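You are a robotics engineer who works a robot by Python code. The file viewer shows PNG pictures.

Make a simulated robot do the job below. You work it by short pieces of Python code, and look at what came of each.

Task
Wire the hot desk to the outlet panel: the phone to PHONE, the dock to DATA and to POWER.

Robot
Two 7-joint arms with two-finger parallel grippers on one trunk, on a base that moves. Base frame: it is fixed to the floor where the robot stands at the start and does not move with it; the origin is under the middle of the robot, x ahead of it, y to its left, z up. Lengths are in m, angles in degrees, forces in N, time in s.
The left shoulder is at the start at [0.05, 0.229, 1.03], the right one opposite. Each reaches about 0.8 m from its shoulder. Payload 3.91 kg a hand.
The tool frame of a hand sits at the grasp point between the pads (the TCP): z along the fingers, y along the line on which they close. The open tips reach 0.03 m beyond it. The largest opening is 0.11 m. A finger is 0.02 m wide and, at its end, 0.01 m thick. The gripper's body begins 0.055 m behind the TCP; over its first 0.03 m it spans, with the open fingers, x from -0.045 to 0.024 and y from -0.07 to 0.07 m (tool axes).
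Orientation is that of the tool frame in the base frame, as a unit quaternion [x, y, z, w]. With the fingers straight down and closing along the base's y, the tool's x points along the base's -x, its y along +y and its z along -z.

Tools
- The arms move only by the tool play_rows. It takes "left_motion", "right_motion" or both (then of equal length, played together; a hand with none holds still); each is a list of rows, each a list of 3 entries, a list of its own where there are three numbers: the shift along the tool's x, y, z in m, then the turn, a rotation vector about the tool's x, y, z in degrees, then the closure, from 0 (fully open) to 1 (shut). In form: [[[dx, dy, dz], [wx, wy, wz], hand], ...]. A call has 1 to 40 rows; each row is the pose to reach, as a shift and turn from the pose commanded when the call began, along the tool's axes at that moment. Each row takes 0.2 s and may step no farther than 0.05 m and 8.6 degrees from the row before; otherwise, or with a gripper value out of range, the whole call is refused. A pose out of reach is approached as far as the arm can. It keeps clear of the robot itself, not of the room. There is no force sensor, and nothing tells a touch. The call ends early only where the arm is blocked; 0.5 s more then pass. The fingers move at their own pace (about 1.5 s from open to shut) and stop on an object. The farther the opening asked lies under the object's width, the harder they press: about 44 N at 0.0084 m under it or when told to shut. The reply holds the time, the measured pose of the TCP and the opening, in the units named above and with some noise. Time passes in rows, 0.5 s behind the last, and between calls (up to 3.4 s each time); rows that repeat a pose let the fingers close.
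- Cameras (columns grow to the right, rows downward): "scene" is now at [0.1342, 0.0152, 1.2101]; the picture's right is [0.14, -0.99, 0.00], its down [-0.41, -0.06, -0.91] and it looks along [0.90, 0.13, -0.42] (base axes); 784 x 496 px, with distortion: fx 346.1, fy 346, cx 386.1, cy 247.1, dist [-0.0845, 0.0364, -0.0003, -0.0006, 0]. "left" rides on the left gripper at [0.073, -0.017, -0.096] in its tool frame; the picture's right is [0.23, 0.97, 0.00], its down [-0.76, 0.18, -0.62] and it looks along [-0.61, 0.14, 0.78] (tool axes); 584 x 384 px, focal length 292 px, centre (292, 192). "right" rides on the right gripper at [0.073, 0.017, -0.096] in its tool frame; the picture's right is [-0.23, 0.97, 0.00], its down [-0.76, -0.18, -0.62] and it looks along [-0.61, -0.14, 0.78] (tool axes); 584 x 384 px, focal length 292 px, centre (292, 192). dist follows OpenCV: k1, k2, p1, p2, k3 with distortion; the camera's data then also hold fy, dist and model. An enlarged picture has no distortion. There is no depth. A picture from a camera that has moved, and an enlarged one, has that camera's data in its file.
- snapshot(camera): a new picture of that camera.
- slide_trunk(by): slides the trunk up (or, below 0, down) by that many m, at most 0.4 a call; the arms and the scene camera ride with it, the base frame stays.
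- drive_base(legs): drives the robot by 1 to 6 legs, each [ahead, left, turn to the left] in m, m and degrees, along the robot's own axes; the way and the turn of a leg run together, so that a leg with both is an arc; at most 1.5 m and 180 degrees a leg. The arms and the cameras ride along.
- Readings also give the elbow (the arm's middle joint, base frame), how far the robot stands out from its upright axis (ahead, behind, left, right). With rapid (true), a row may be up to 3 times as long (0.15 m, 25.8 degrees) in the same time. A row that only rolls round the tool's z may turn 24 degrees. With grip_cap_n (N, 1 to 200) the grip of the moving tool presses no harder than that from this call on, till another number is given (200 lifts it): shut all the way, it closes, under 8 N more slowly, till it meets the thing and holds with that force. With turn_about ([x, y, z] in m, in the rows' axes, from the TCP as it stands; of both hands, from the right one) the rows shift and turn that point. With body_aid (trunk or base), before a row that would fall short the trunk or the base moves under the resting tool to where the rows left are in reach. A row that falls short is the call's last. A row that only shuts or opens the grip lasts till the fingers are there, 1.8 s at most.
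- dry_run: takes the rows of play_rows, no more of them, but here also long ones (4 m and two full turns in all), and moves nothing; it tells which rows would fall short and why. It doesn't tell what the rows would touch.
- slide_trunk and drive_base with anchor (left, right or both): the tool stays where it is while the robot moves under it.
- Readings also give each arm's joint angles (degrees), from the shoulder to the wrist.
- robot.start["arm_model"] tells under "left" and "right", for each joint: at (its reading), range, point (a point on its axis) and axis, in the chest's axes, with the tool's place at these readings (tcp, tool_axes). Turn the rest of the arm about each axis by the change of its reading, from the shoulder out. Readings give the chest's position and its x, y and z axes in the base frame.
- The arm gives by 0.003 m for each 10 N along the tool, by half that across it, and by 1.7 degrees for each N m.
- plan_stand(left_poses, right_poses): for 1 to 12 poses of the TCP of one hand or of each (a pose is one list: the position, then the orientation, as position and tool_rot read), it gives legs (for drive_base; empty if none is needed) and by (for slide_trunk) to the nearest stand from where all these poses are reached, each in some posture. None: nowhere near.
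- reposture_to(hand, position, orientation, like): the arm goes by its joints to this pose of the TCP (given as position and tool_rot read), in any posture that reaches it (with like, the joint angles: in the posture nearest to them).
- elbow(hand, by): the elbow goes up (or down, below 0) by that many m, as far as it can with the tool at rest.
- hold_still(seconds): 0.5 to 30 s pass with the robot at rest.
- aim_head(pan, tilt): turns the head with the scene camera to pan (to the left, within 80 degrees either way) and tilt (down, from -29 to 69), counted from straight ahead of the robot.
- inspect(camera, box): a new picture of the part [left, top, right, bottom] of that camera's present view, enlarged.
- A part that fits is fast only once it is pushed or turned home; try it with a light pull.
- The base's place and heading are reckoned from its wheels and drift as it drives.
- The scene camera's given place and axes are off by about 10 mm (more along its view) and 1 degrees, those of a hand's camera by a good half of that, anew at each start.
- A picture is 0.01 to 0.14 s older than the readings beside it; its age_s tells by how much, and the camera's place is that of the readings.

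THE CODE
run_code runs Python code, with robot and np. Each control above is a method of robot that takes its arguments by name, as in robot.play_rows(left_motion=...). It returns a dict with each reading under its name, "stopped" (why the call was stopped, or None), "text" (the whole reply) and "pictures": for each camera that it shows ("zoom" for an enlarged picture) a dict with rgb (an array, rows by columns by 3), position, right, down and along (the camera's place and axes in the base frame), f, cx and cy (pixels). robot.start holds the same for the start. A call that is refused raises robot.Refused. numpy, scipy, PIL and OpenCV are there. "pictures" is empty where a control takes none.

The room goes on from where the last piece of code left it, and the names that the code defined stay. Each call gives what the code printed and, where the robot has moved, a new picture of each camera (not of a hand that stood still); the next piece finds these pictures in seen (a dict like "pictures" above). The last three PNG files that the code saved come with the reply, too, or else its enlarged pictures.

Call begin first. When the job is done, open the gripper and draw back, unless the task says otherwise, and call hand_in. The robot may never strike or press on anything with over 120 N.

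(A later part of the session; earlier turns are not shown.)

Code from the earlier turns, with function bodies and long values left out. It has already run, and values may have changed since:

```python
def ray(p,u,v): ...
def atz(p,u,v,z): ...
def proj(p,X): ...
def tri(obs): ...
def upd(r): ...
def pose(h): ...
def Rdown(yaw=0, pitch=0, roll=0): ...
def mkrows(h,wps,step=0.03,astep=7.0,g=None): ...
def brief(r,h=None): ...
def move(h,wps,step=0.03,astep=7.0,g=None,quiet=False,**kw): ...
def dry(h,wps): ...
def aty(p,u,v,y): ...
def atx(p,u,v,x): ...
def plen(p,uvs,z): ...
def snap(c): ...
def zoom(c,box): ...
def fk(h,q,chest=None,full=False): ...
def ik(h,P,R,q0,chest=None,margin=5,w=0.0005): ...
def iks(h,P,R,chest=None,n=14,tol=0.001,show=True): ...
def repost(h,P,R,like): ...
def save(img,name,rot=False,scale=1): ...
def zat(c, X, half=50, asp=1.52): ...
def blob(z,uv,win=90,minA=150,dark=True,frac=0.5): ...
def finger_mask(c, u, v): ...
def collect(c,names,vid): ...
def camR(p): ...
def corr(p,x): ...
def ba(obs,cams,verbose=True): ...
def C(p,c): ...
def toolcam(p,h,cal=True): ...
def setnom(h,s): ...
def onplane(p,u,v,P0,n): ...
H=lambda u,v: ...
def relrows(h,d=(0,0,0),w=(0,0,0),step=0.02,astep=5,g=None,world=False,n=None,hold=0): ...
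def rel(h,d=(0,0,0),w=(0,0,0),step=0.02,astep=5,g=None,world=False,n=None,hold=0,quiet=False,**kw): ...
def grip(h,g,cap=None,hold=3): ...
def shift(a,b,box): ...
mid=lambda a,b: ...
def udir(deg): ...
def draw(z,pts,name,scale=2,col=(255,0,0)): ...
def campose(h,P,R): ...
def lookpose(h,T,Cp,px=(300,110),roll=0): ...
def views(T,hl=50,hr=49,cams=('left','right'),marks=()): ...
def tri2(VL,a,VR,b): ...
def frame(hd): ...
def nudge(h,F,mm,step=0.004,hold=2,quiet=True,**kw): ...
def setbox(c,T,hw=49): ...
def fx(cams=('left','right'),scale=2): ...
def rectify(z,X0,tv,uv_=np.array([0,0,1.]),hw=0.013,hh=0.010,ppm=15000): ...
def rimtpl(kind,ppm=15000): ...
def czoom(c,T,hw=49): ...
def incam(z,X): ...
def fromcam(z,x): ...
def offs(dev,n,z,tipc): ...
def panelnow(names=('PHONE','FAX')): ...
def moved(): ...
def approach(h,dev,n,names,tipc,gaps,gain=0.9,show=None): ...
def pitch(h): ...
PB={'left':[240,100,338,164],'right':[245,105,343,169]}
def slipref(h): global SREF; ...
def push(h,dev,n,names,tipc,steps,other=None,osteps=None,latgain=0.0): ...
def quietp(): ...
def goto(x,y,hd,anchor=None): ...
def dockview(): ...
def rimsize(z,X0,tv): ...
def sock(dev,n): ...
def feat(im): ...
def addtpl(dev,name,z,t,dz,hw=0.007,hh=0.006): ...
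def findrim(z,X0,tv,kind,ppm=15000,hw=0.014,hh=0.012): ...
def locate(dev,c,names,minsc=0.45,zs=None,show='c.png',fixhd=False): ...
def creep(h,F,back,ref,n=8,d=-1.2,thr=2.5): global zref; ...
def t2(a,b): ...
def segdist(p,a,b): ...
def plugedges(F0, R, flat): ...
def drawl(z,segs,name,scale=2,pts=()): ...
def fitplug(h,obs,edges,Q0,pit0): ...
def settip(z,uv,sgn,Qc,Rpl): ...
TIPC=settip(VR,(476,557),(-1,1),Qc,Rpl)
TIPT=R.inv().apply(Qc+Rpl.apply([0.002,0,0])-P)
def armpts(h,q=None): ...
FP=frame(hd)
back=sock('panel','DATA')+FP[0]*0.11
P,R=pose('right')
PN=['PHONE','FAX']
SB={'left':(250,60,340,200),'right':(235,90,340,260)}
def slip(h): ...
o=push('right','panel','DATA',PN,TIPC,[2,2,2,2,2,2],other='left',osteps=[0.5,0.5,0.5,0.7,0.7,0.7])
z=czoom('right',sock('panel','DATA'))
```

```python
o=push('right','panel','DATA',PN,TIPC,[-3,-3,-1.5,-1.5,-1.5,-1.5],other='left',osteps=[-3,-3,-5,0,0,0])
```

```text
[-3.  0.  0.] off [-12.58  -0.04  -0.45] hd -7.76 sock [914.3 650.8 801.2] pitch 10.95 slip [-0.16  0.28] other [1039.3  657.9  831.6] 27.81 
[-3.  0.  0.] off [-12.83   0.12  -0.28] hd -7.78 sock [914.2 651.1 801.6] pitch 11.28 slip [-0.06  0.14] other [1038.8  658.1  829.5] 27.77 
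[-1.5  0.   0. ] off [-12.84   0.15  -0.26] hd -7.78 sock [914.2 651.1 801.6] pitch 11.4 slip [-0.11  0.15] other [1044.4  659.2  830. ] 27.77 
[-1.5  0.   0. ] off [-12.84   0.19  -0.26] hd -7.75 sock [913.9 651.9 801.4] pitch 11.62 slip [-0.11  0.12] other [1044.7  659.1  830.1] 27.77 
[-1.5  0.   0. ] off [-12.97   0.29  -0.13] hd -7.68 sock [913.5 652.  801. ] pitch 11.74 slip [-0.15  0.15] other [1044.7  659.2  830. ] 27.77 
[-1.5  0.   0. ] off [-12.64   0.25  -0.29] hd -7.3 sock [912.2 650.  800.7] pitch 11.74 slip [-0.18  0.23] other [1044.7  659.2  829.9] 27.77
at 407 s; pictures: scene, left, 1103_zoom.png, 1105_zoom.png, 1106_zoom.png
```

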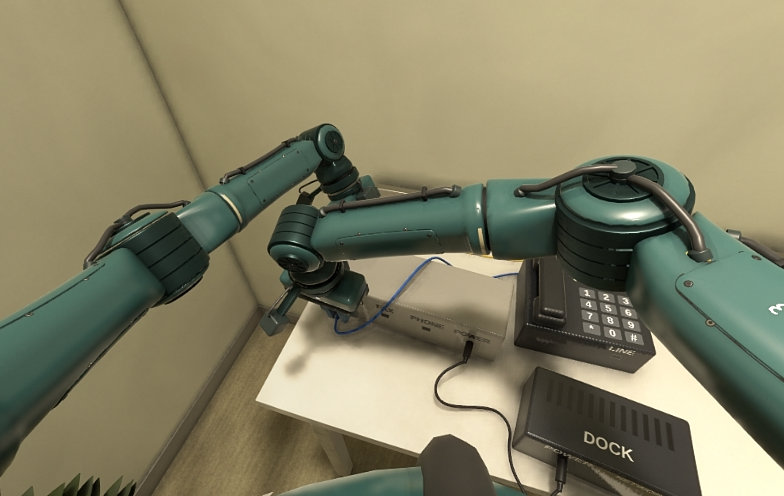

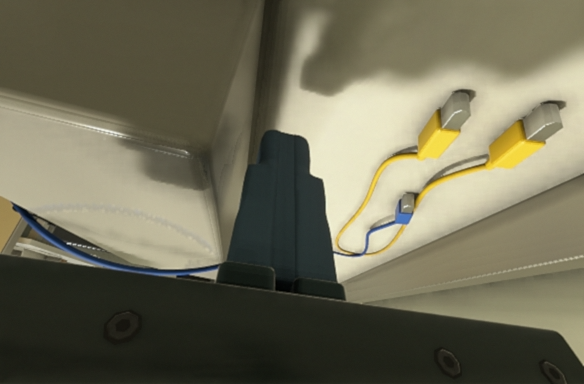

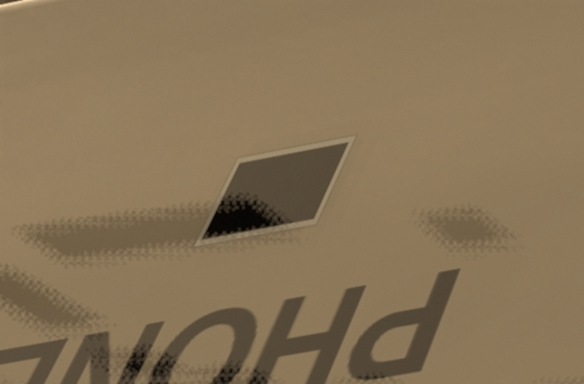

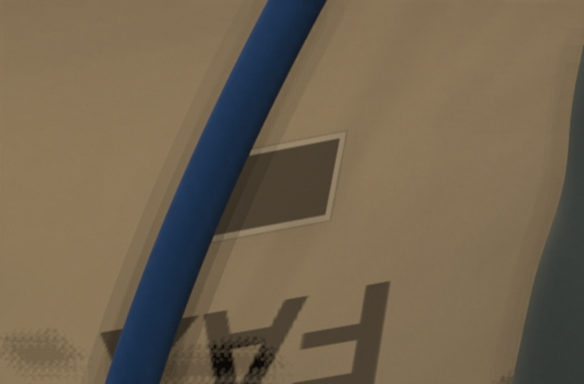

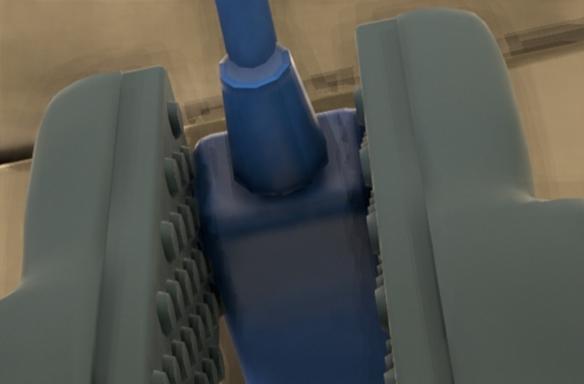

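```python
o=push('right','panel','DATA',PN,TIPC,[3.5])
r=rel('left',[0.003,0,0.04],world=True,quiet=True)
r=rel('left',[-0.01,0.10,0.10],world=True)
r=grip('right',0.73,hold=3)
r=rel('right',[0.0,0,-0.05],step=0.01)
z=czoom('right',sock('panel','DATA')-FP[0]*0.015,90); draw(z,[],'a.png')
r=move('right',[([0.93,0.48,0.97],None),([0.96,0.25,1.03],Rdown(25,5)),([0.99,0.10,1.03],Rdown(45,0))])
```

```text
[3.5 0.  0. ] off [-12.71   0.3   -0.24] hd -7.24 sock [917.9 641.5 801.4] pitch 11.4 slip [-0.25  0.29]  
left [1.1181, 0.6089, 0.9689] [0.731, 0.638, -0.2, 0.138] w 0.0004 q [77.1, 26.9, -55.3, 49.0, 90.8, -103.7, -81.6] el [0.8477, 0.7263, 1.0747]
t 410.9 stopped None base [0.5545, 0.3401, 5.9] chest [0.5559, 0.3407, 1.1309]
right [0.9638, 0.5233, 0.824] [0.071, 0.992, -0.008, 0.1] w 0.0298 q [86.0, -14.5, -109.1, 70.4, 80.7, -73.9, 102.9] el [0.912, 0.2439, 1.1029]
t 412.0 stopped None base [0.5545, 0.3401, 5.9] chest [0.556, 0.3406, 1.1309]
right [0.9534, 0.5262, 0.8731] [0.071, 0.992, -0.008, 0.1] w 0.0298 q [92.4, -13.7, -105.9, 75.1, 85.1, -77.4, 104.6] el [0.9151, 0.2425, 1.136]
t 413.4 stopped None base [0.5545, 0.3401, 5.9] chest [0.556, 0.3397, 1.1301]
right [0.9917, 0.0985, 1.0302] [-0.381, 0.925, 0.001, -0.001] w 0.0298 q [104.4, 63.6, -90.6, 112.2, 100.8, -98.9, 10.6] el [0.8079, -0.1329, 1.1679]
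t 417.5 stopped None base [0.5545, 0.3401, 5.9] chest [0.5558, 0.341, 1.1298]
at 417 s; pictures: scene, right, left, a.png
```

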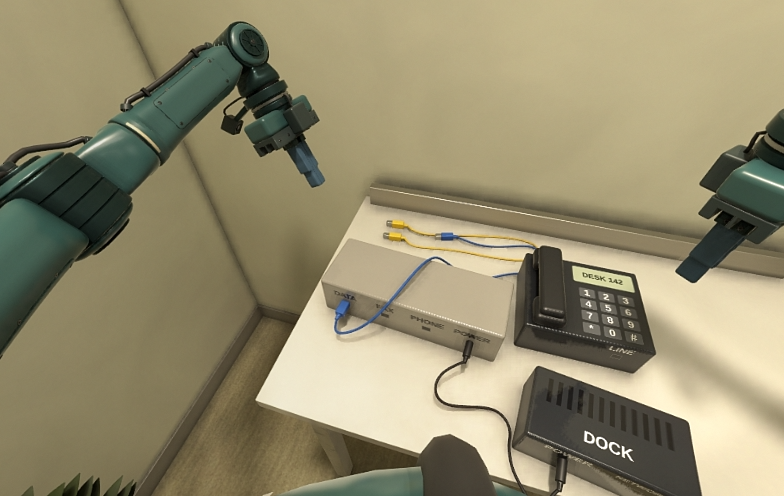

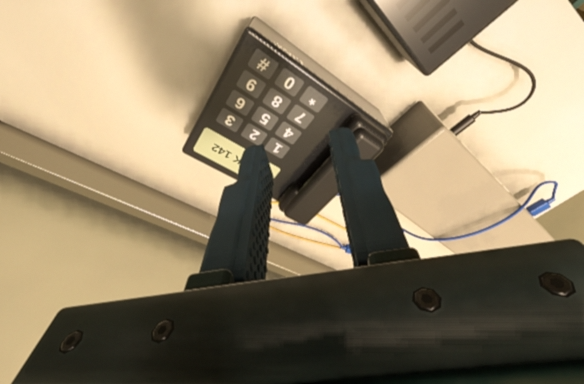

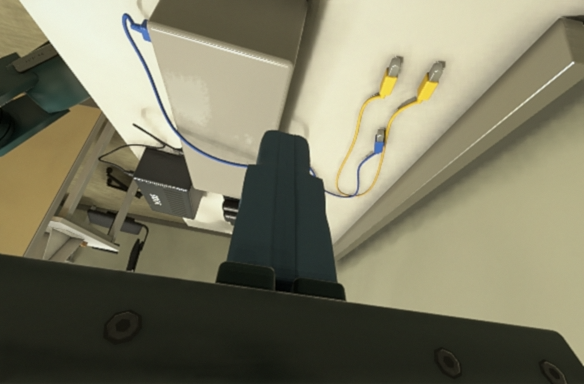

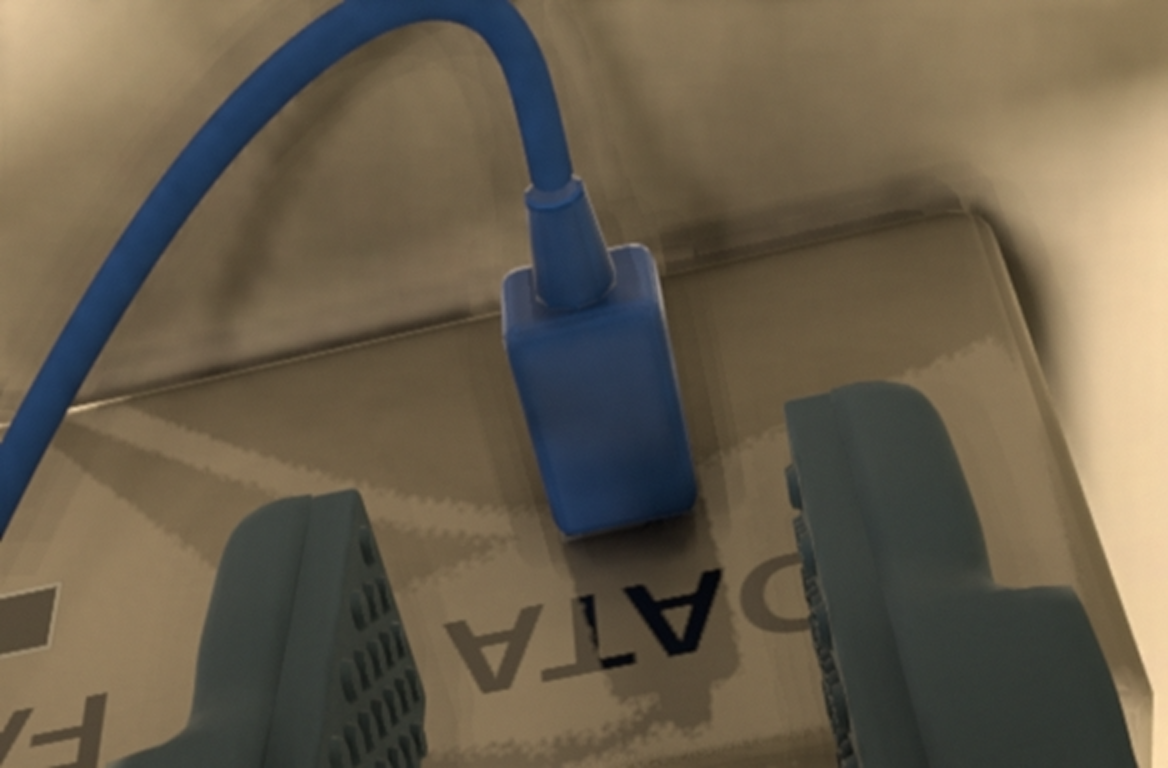

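```python
r=move('left',[([1.06,0.56,1.0],Rdown(-45,10)),([1.02,0.56,1.0],Rdown(20))],g=0.2,quiet=True)
r=goto(0.55,0.24,-18)
r=upd(robot.aim_head(pan=15,tilt=48))
r=move('left',[([1.18,0.40,0.93],Rdown(0)),([1.21,0.39,0.86],Rdown(0))],quiet=True); upd(robot.hold_still(seconds=0.5))
BA_=czoom('left',[1.22,0.375,0.770],75); save(BA_,'a.png',scale=2)
r=move('left',[([1.215,0.385,0.85],Rdown(92))],g=0.5); upd(robot.hold_still(seconds=0.5))
BB=czoom('left',[1.22,0.375,0.770],85); save(BB,'b.png',scale=2)
```

```text
left [1.0646, 0.2599, 1.0006] [0.028, 1.0, -0.001, -0.002] w 0.0883 q [86.6, 37.7, -74.2, 94.7, 88.7, -103.7, 70.7] el [0.9669, 0.5384, 1.1216]
right [0.8575, -0.1521, 1.0288] [-0.19, 0.982, 0.0, 0.0] w 0.0298 q [105.9, 63.4, -92.3, 112.1, 101.2, -98.3, 10.2] el [0.596, -0.2917, 1.1729]
t 423.6 stopped None base [0.5515, 0.2433, -17.5] chest [0.5521, 0.2427, 1.1309]
left [1.2134, 0.3873, 0.8523] [0.72, -0.694, -0.001, 0.0] w 0.055 q [73.7, 38.4, -74.5, 56.8, 76.6, -87.5, 126.5] el [0.9555, 0.5413, 1.059]
t 431.0 stopped None base [0.5515, 0.243, -17.6] chest [0.5528, 0.2424, 1.1259]
at 432 s; pictures: scene, right, left, a.png, b.png
```

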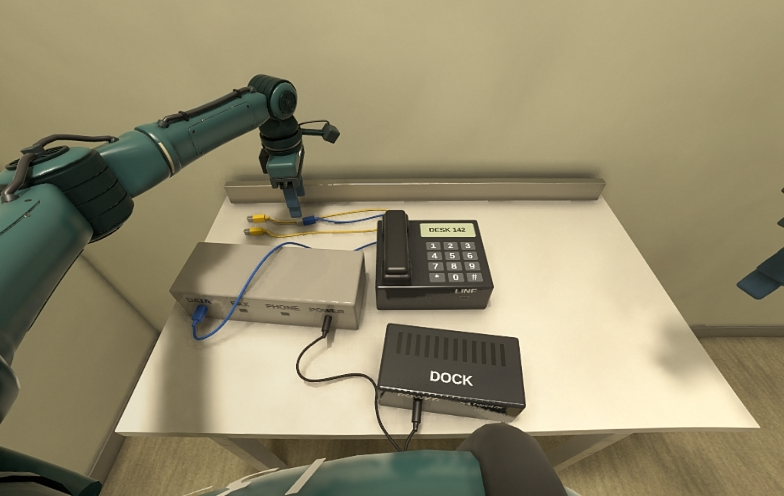

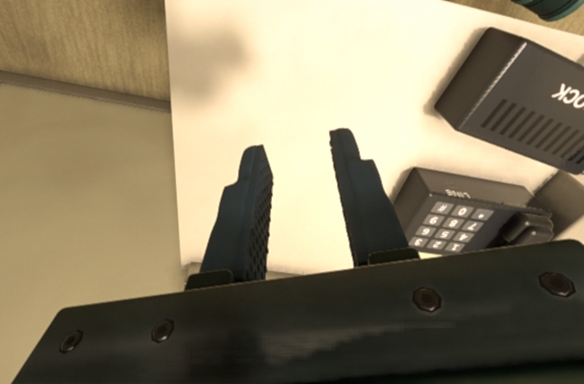

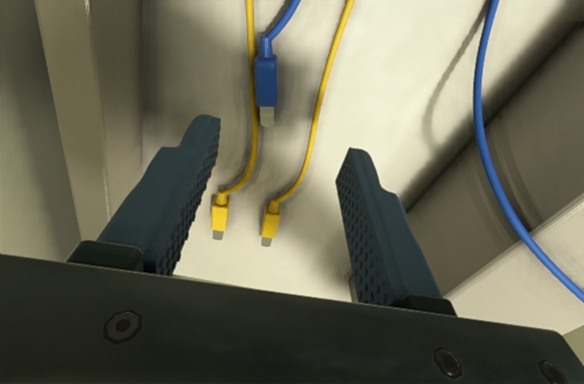

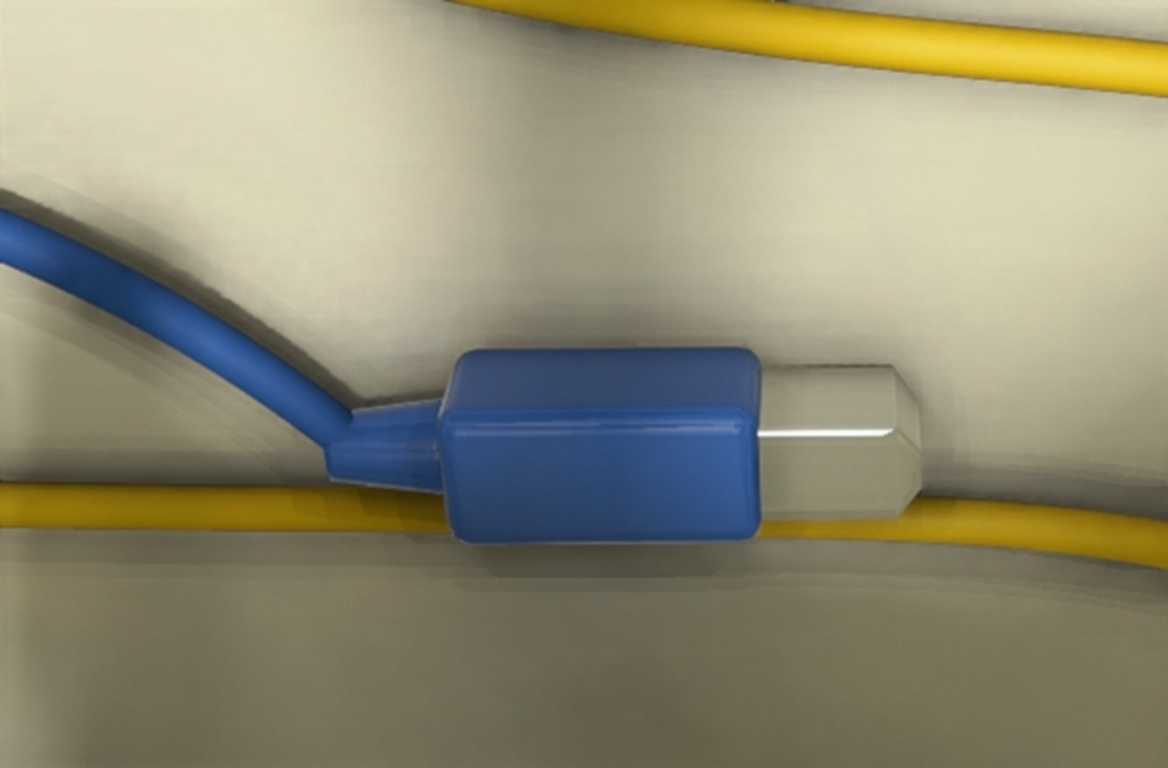

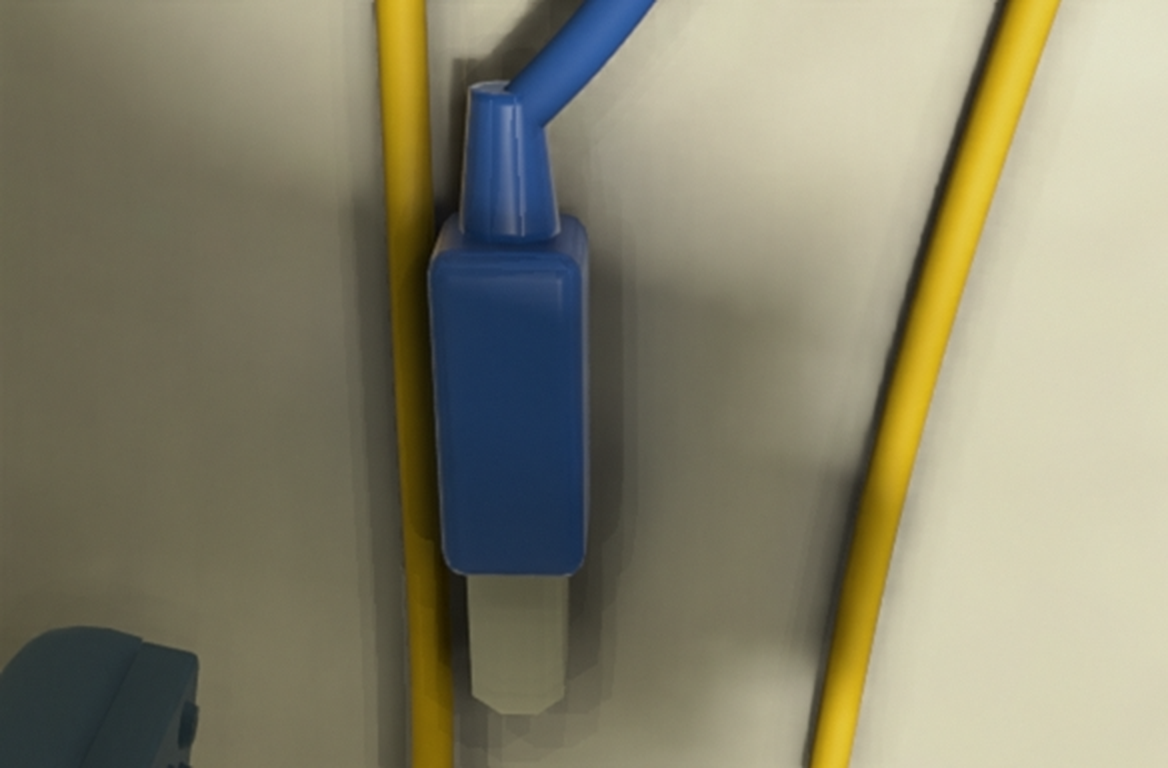

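```python
print(t2((895,430),(563,697)),t2((900,517),(473,698)))
def plugfrom(z,cnear,cfar,rear,ztop=0.776):
    q=(atz(z,*H(*cnear),ztop)+atz(z,*H(*cfar),ztop))/2; rr=atz(z,*H(*rear),ztop-0.006)
    d=q-rr; ya=np.degrees(np.arctan2(d[1],d[0])); F0=q-udir(ya)*0.0113; F0[2]=ztop-0.006
    print('F0',F0,'yaw',ya,'len',np.linalg.norm(d[:2])); return F0,ya
F0,ya=plugfrom(BB,(563,697),(473,698),(494,88))
F0a,yaa=plugfrom(BA_,(895,430),(900,517),(330,458))
F0=(F0*2+F0a)/3; ya=(ya+yaa)/2
def plugedges(F0,R,flat):
    def box(a0,a1,w,h):
        if not flat: w,h=h,w
        c=[F0+R@np.array([a,s*w/2,t*h/2]) for a in(a0,a1) for s,t in((1,1),(-1,1),(-1,-1),(1,-1))]
        return [(c[i],c[(i+1)%4]) for i in range(4)]+[(c[4+i],c[4+(i+1)%4]) for i in range(4)]+[(c[i],c[i+4]) for i in range(4)]
    return box(-0.0255,0,0.015,0.0115)+box(0,0.0113,0.012,0.008)+[(F0+R@np.array([0.0133,0,0]),F0+R@np.array([-0.035,0,0]))]
tgt=F0+0.0005*udir(ya); tgt[2]=0.797
r=move('left',[(tgt+[0,0,0.035],Rdown(ya)),(tgt+[0,0,0.016],Rdown(ya))],g=0.77,step=0.01,quiet=True); r=rel('left',hold=2,quiet=True)
r=move('left',[(tgt,Rdown(ya))],step=0.004,quiet=True); r=rel('left',hold=1); print(pose('left')[0]-tgt)
z=czoom('left',F0,80); drawl(z,plugedges(F0,frame(ya).T,False),'a.png')
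```

```text
(array([1.2156, 0.3995, 0.7761]), [0.0003711040354182328, 0.000371104035417962]) (array([1.2231, 0.402 , 0.7753]), [0.000494278903977061, 0.0004942789039772072])
F0 [1.2226 0.3901 0.77  ] yaw 105.33114500071699 len 0.04697442541279432
F0 [1.2219 0.3895 0.77  ] yaw 105.47906183544943 len 0.04628625298049385
left [1.2203, 0.3891, 0.7964] [0.798, -0.603, 0.002, -0.002] w 0.0251 q [68.7, 34.2, -74.5, 48.2, 74.6, -80.5, 136.0] el [0.9521, 0.5228, 1.0393]
t 435.3 stopped None base [0.5515, 0.243, -17.6] chest [0.5523, 0.243, 1.1313]
[-0.0019 -0.0013 -0.0006]
at 435 s; pictures: scene, left, a.png
```

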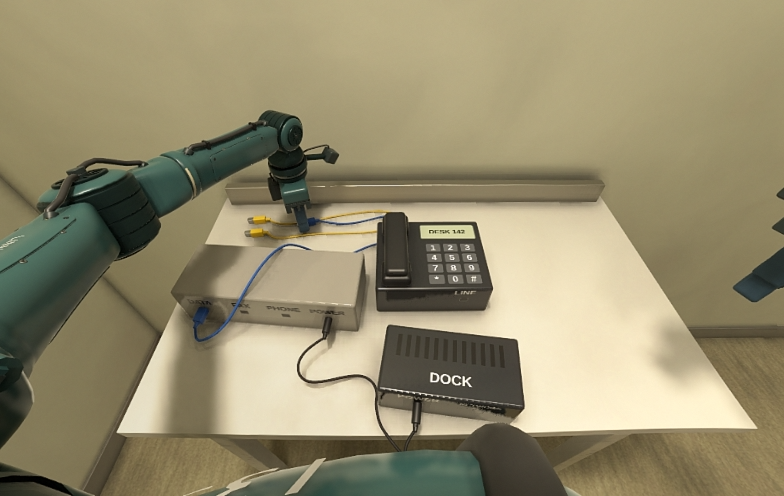

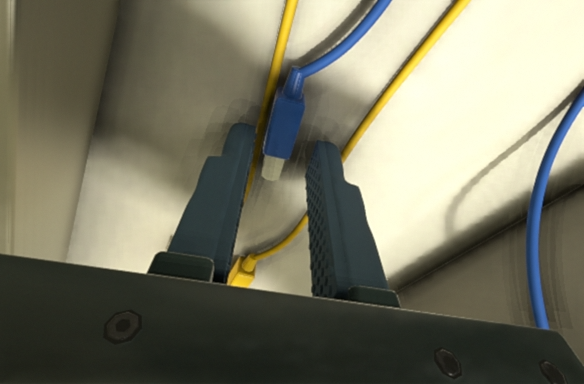

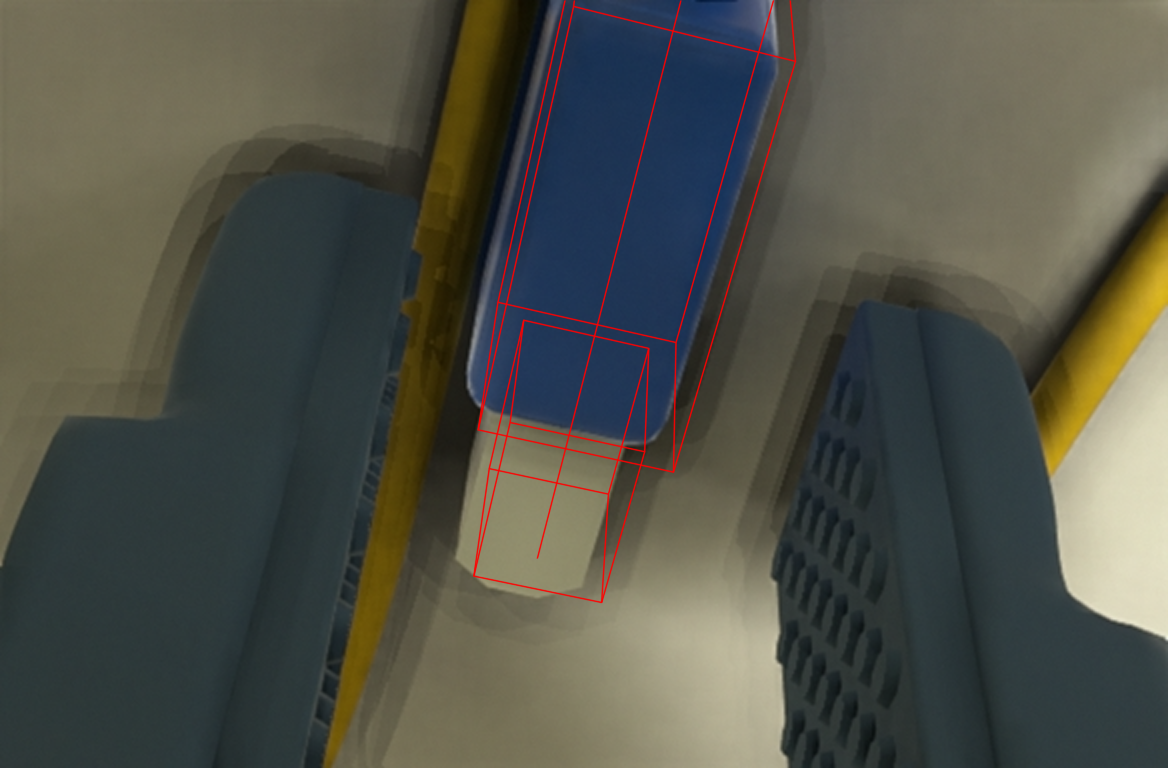

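```python
r=rel('left',[-0.0005,-0.0022,-0.0006],hold=2)
r=grip('left',1.0,cap=200,hold=5)
r=rel('left',[0,0,-0.015],step=0.004,hold=1)
z=zoom('left',[215,65,355,205]); save(z,'a.png',scale=2)
```

```text
left [1.2231, 0.3923, 0.7973] [0.798, -0.603, 0.002, -0.002] w 0.0251 q [68.9, 34.0, -74.4, 47.3, 74.7, -80.6, 135.4] el [0.9564, 0.5179, 1.04]
t 436.0 stopped None base [0.5515, 0.243, -17.6] chest [0.5523, 0.243, 1.1313]
left [1.2233, 0.3923, 0.7972] [0.798, -0.603, -0.002, 0.001] w 0.0107 q [69.1, 33.5, -74.3, 46.3, 74.9, -81.0, 134.8] el [0.955, 0.5161, 1.0407]
t 437.8 stopped None base [0.5515, 0.243, -17.6] chest [0.5523, 0.243, 1.1313]
left [1.2241, 0.3923, 0.8129] [0.798, -0.603, -0.002, 0.001] w 0.0107 q [70.1, 34.5, -73.9, 48.3, 74.9, -82.8, 135.7] el [0.9592, 0.5211, 1.0442]
t 438.9 stopped None base [0.5515, 0.243, -17.6] chest [0.5523, 0.243, 1.1313]
at 439 s; pictures: scene, left, a.png
```

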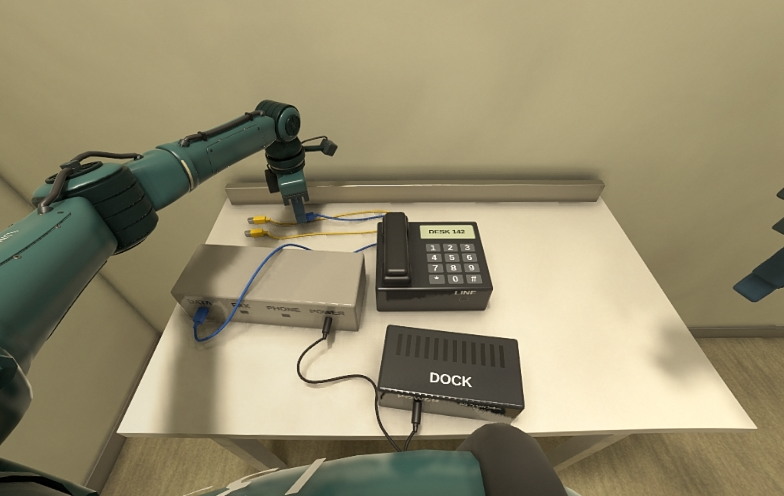

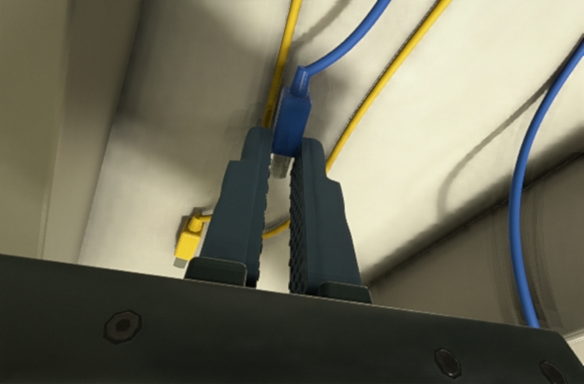

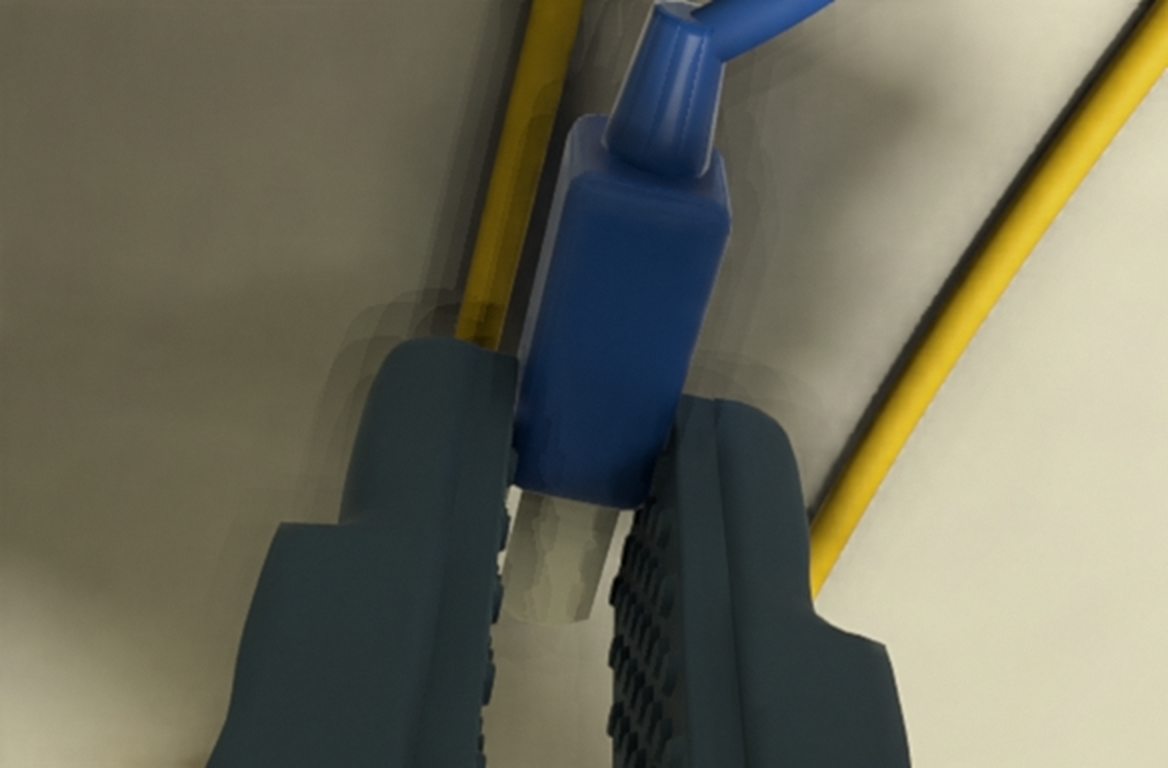

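```python
ZREF=z
w=[([1.21,0.41,0.87],None),([1.16,0.52,0.99],Rdown(70)),([1.08,0.58,1.08],Rdown(35,0,-20))]
dry('left',w); r=move('left',w,step=0.014,astep=4)
z=zoom('left',[215,65,355,205]); print(shift(ZREF,z,(270,20,370,140)))
```

```text
every row is in reach
left [1.0779, 0.5795, 1.0789] [-0.294, 0.939, -0.168, 0.052] w 0.0107 q [81.3, 88.9, -57.7, 96.5, 102.4, -95.7, 63.0] el [0.7867, 0.7356, 1.1353]
t 445.3 stopped None base [0.5515, 0.243, -17.6] chest [0.5514, 0.2424, 1.1303]
(array([21.41, 17.48], dtype=float32), 0.52)
at 445 s; pictures: scene, left, 1148_zoom.png
```

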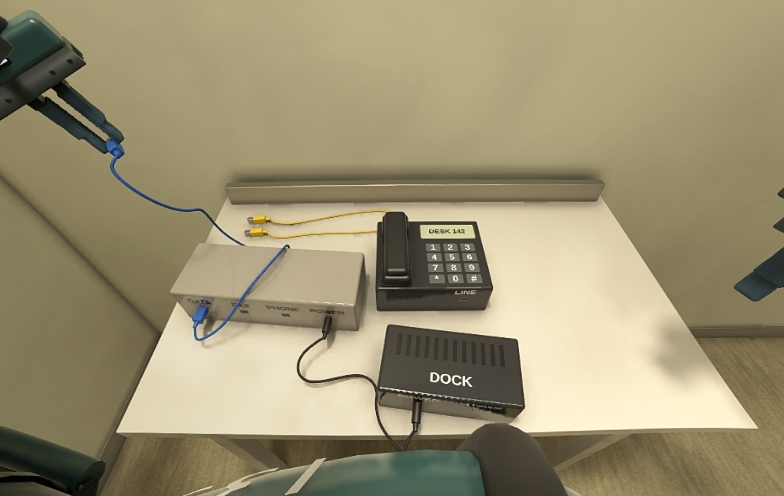

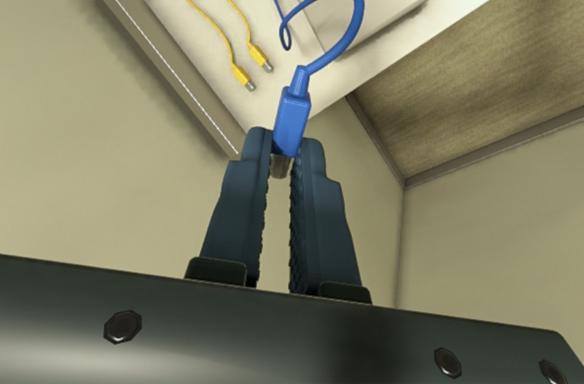

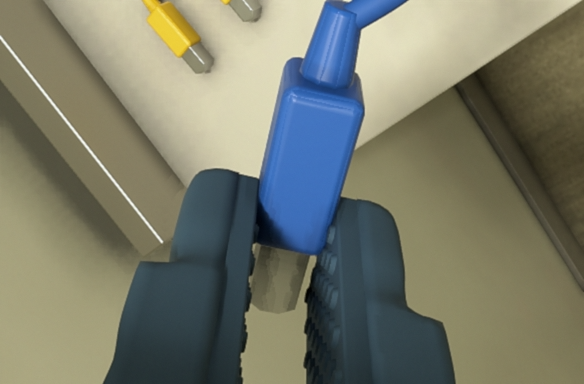

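```python
hh=-15; u=udir(hh); Hp=np.array([0.95,0.26,1.02])
RL=Rdown(hh,0,-90); PL=Hp+u*0.0035-RL.apply([0,0,0.029])
w=[([1.0,0.50,1.15],Rdown(10,0,-50)),([0.95,0.36,1.13],Rdown(-10,0,-75))]
dry('left',w+[(PL,RL)]); r=move('left',w,step=0.014,astep=4)
z=zoom('scene',[150,100,450,400]); save(z,'a.png')
```

```text
every row is in reach
left [0.9502, 0.3628, 1.1294] [0.07, 0.79, -0.607, -0.052] w 0.0107 q [80.4, 93.7, -70.8, 121.7, 162.6, -58.2, 19.3] el [0.763, 0.7424, 1.1345]
t 450.5 stopped None base [0.5515, 0.243, -17.6] chest [0.5514, 0.2439, 1.1274]
at 451 s; pictures: scene, left, a.png
```

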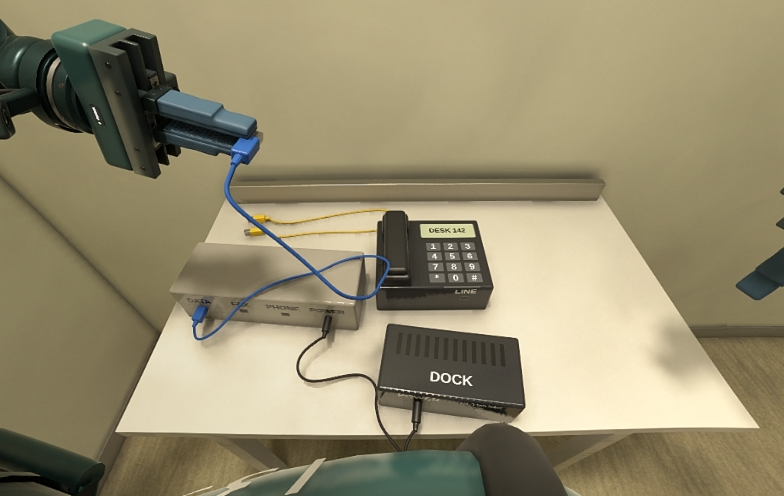

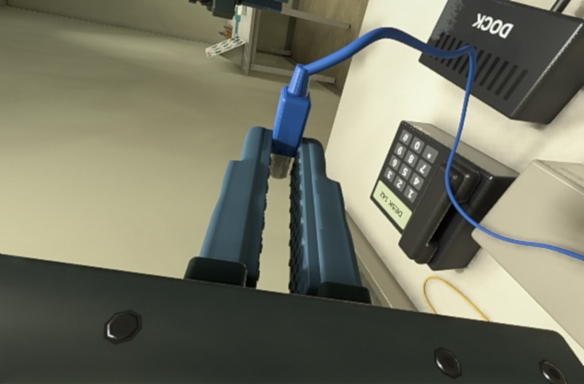

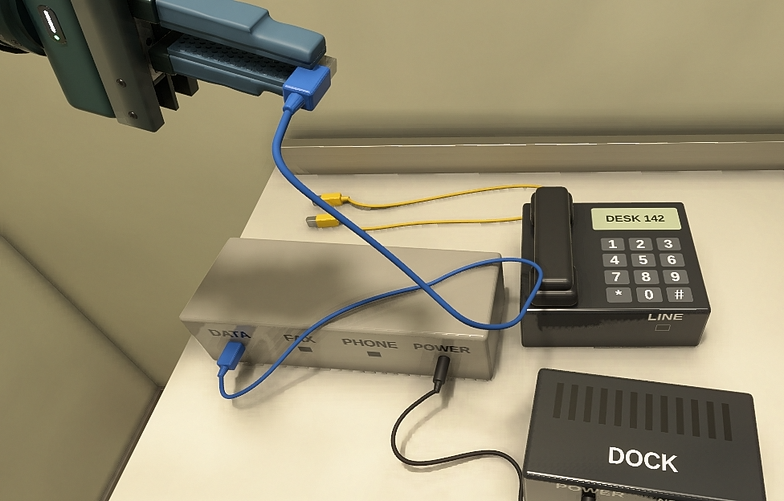

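```python
r=upd(robot.elbow(hand='left',by=-0.12)); brief(r,'left')
r=move('left',[([0.97,0.36,1.10],Rdown(-17,0,-90))],step=0.014,astep=4)
r=goto(0.45,0.10,0)
r=upd(robot.aim_head(pan=12,tilt=46))
```

```text
left [0.9502, 0.3627, 1.1293] [0.069, 0.79, -0.607, -0.052] w 0.0107 q [80.4, 93.7, -70.8, 121.7, 162.5, -58.2, 19.4] el [0.763, 0.7424, 1.1345]
t 452.6 stopped None base [0.5515, 0.243, -17.6] chest [0.5514, 0.2438, 1.1274]
left [0.9546, 0.3587, 1.1238] [0.075, 0.779, -0.619, -0.061] w 0.0107 q [79.5, 92.7, -71.9, 120.5, 164.7, -58.6, 16.0] el [0.7671, 0.7384, 1.1327]
t 453.2 stopped None base [0.5515, 0.243, -17.6] chest [0.5515, 0.2439, 1.1274]
left [0.7991, 0.3308, 1.1236] [-0.044, 0.782, -0.62, 0.035] w 0.0107 q [79.5, 92.8, -71.9, 120.6, 164.6, -58.5, 16.1] el [0.5082, 0.6367, 1.134]
right [0.8606, -0.1867, 1.03] [-0.336, 0.942, 0.0, 0.0] w 0.0298 q [106.1, 63.4, -92.2, 112.0, 101.3, -98.5, 10.2] el [0.6526, -0.4015, 1.1709]
t 455.4 stopped None base [0.4508, 0.0956, -0.1] chest [0.4517, 0.0973, 1.1278]
at 456 s; pictures: scene, right, left
```

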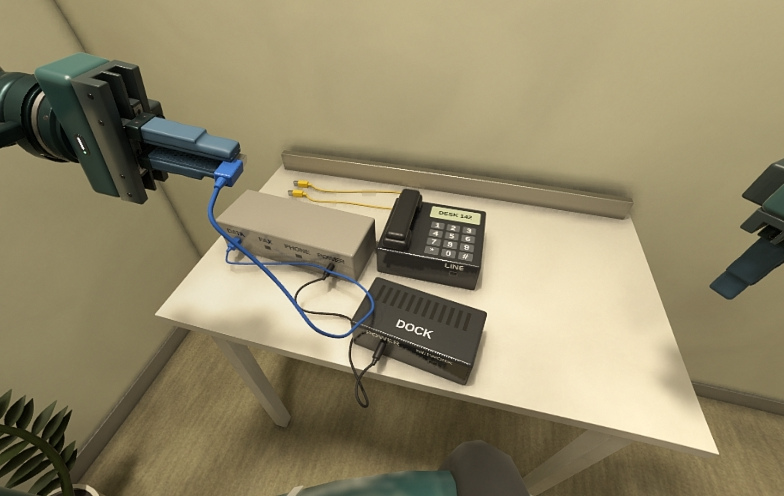

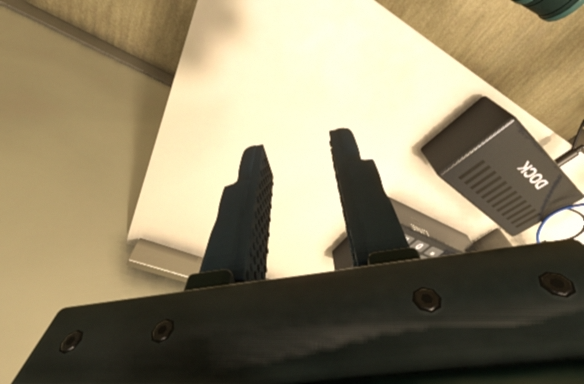

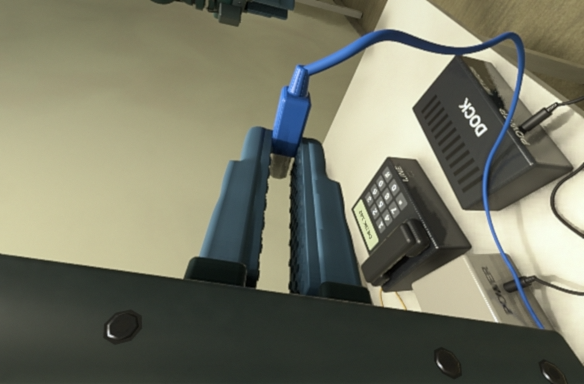

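```python
hh=0; u=udir(hh); Hp=np.array([0.87,0.20,1.0])
RL=Rdown(hh,0,-90); PL=Hp+u*0.0035-RL.apply([0,0,0.029])
w=[([0.86,0.26,1.04],Rdown(0,0,-70)),(PL+[0,0,0.005],Rdown(0,0,-75)),(PL,RL)]
dry('left',w); r=move('left',w,step=0.012,astep=4)
```

```text
every row is in reach
left [0.8741, 0.23, 1.0013] [0.0, -0.706, 0.708, 0.002] w 0.0107 q [48.2, 61.4, -60.8, 104.3, 162.7, -51.7, -4.6] el [0.631, 0.5911, 1.0271]
t 460.9 stopped None base [0.4506, 0.0953, -0.1] chest [0.4505, 0.0964, 1.1277]
at 461 s; pictures: scene, left
```

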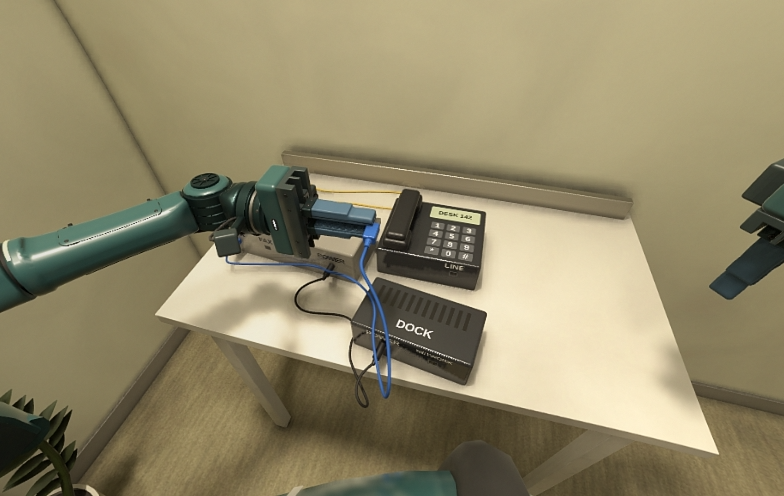

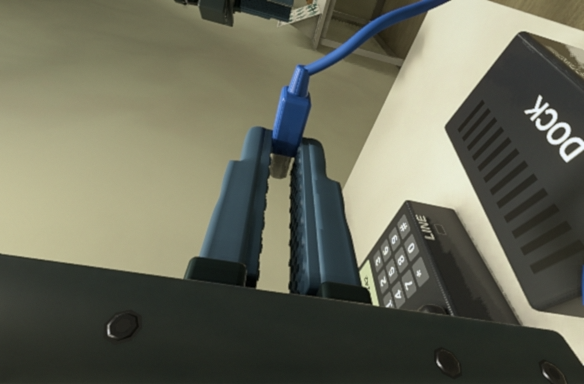

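```python
RR=Rdown(hh,10); PR=Hp-u*0.0225-RR.apply([0,0,0.022])
w=[([0.84,0.05,1.08],Rdown(15,10)),(PR+[-0.006,-0.02,0.055],RR),(PR+[-0.006,0,0.05],RR),(PR+[-0.006,0,0.025],RR)]
dry('right',w); r=move('right',w,g=0.7,step=0.02); upd(robot.hold_still(seconds=0.7))
VR=czoom('right',Hp+[-0.016,0,0],80); VL=czoom('left',Hp+[-0.016,0,0.004],90)
ed=plugedges(Hp,frame(hh).T,True); drawl(VR,ed,'a.png'); drawl(VL,ed,'b.png')
```

```text
every row is in reach
right [0.8375, 0.2011, 1.0461] [-0.002, 0.996, -0.001, 0.087] w 0.0326 q [111.9, -2.3, -93.0, 89.2, 102.0, -87.0, 90.7] el [0.7877, -0.1015, 1.2406]
t 466.1 stopped None base [0.4506, 0.0953, -0.1] chest [0.4506, 0.0965, 1.1276]
at 467 s; pictures: scene, right, a.png, b.png
```

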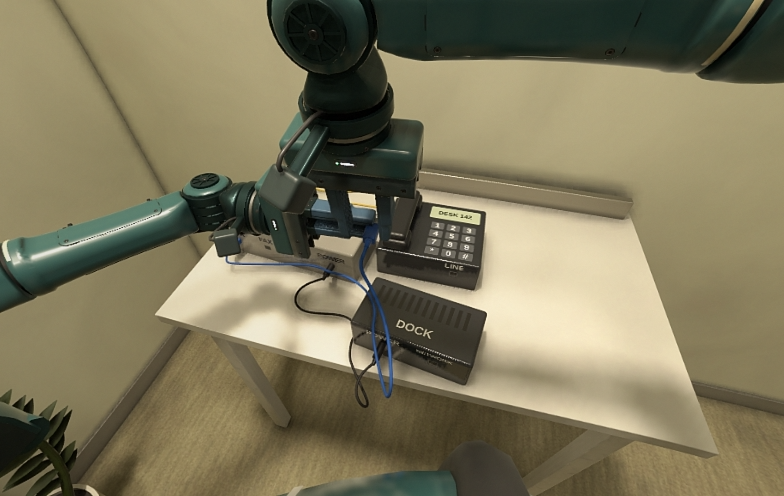

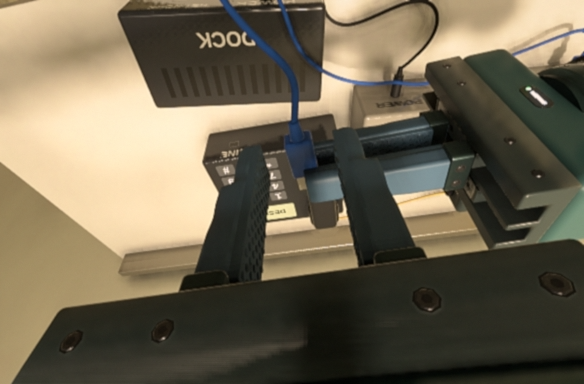

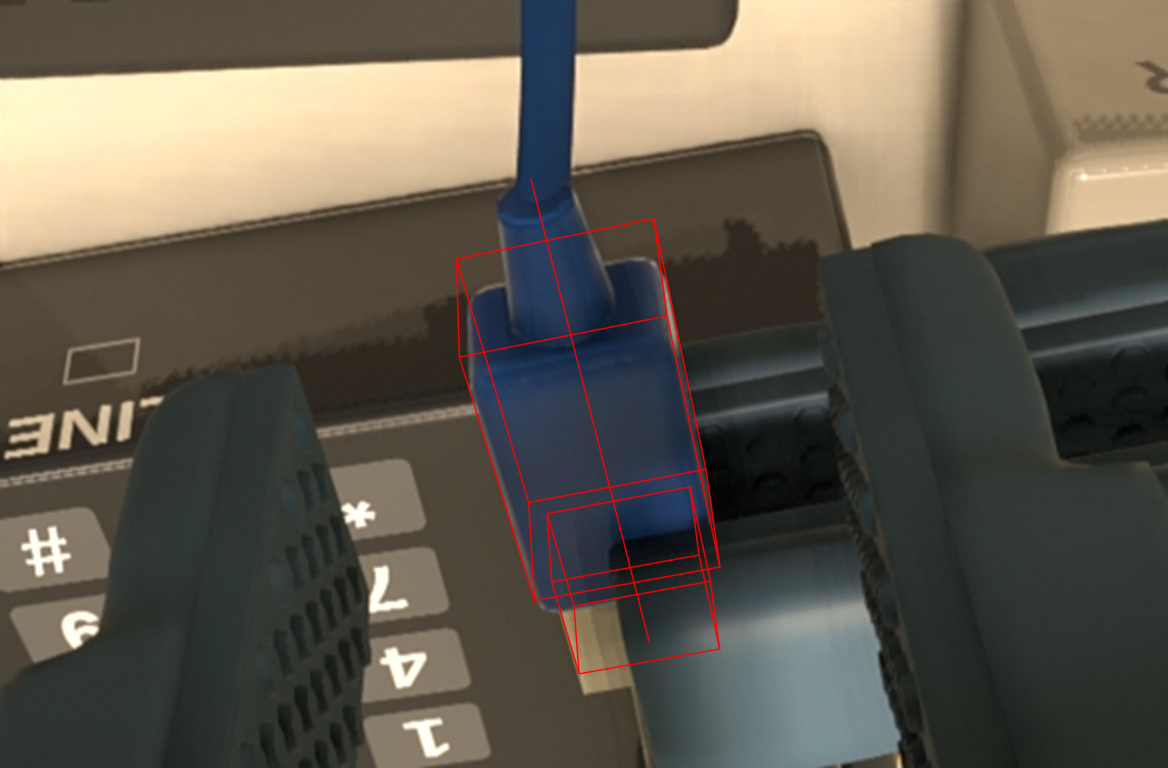

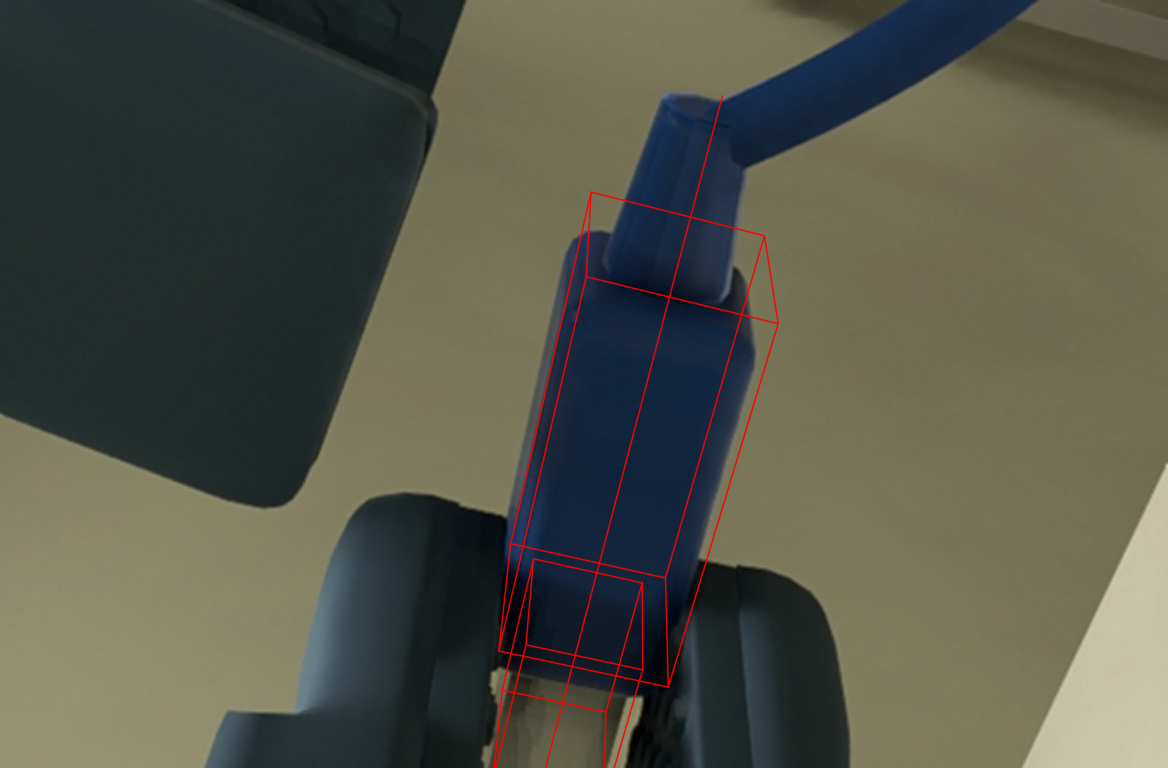

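```python
E,e=tri([(VR,*H(535,203)),(VL,*H(697,108))]); print('relief end',E,e,E-Hp)
lf=onplane(VL,*H(697,561),pose('left')[0]+pose('left')[1].apply([0,0,0.03]),udir(hh+90)); print('L finger rear',frame(hh)@(lf-E))
PR2=E+u*0.0085+[0,0,0.0235]
r=move('right',[(PR2-u*0.001+[0,0,0.012],RR),(PR2,RR)],step=0.004,quiet=True); r=rel('right',hold=2)
print(frame(hh)@(pose('right')[0]-E))
z=czoom('scene',Hp,55); save(z,'c.png'); VR=czoom('right',Hp+[-0.012,0,0],80); drawl(VR,[],'a.png')
```

```text
relief end [0.8361 0.2    1.0013] [9.349615204990607e-05, 9.349615204978895e-05] [-0.0339  0.      0.0013]
L finger rear [ 0.0281  0.0003 -0.0077]
right [0.8454, 0.2007, 1.0251] [0.002, 0.996, -0.001, 0.087] w 0.0326 q [109.7, -2.4, -94.8, 89.0, 99.9, -85.3, 91.0] el [0.7956, -0.1004, 1.229]
t 469.2 stopped None base [0.4506, 0.0953, -0.1] chest [0.4506, 0.0965, 1.1276]
[0.0093 0.0007 0.0238]
at 469 s; pictures: scene, right, c.png, a.png
```

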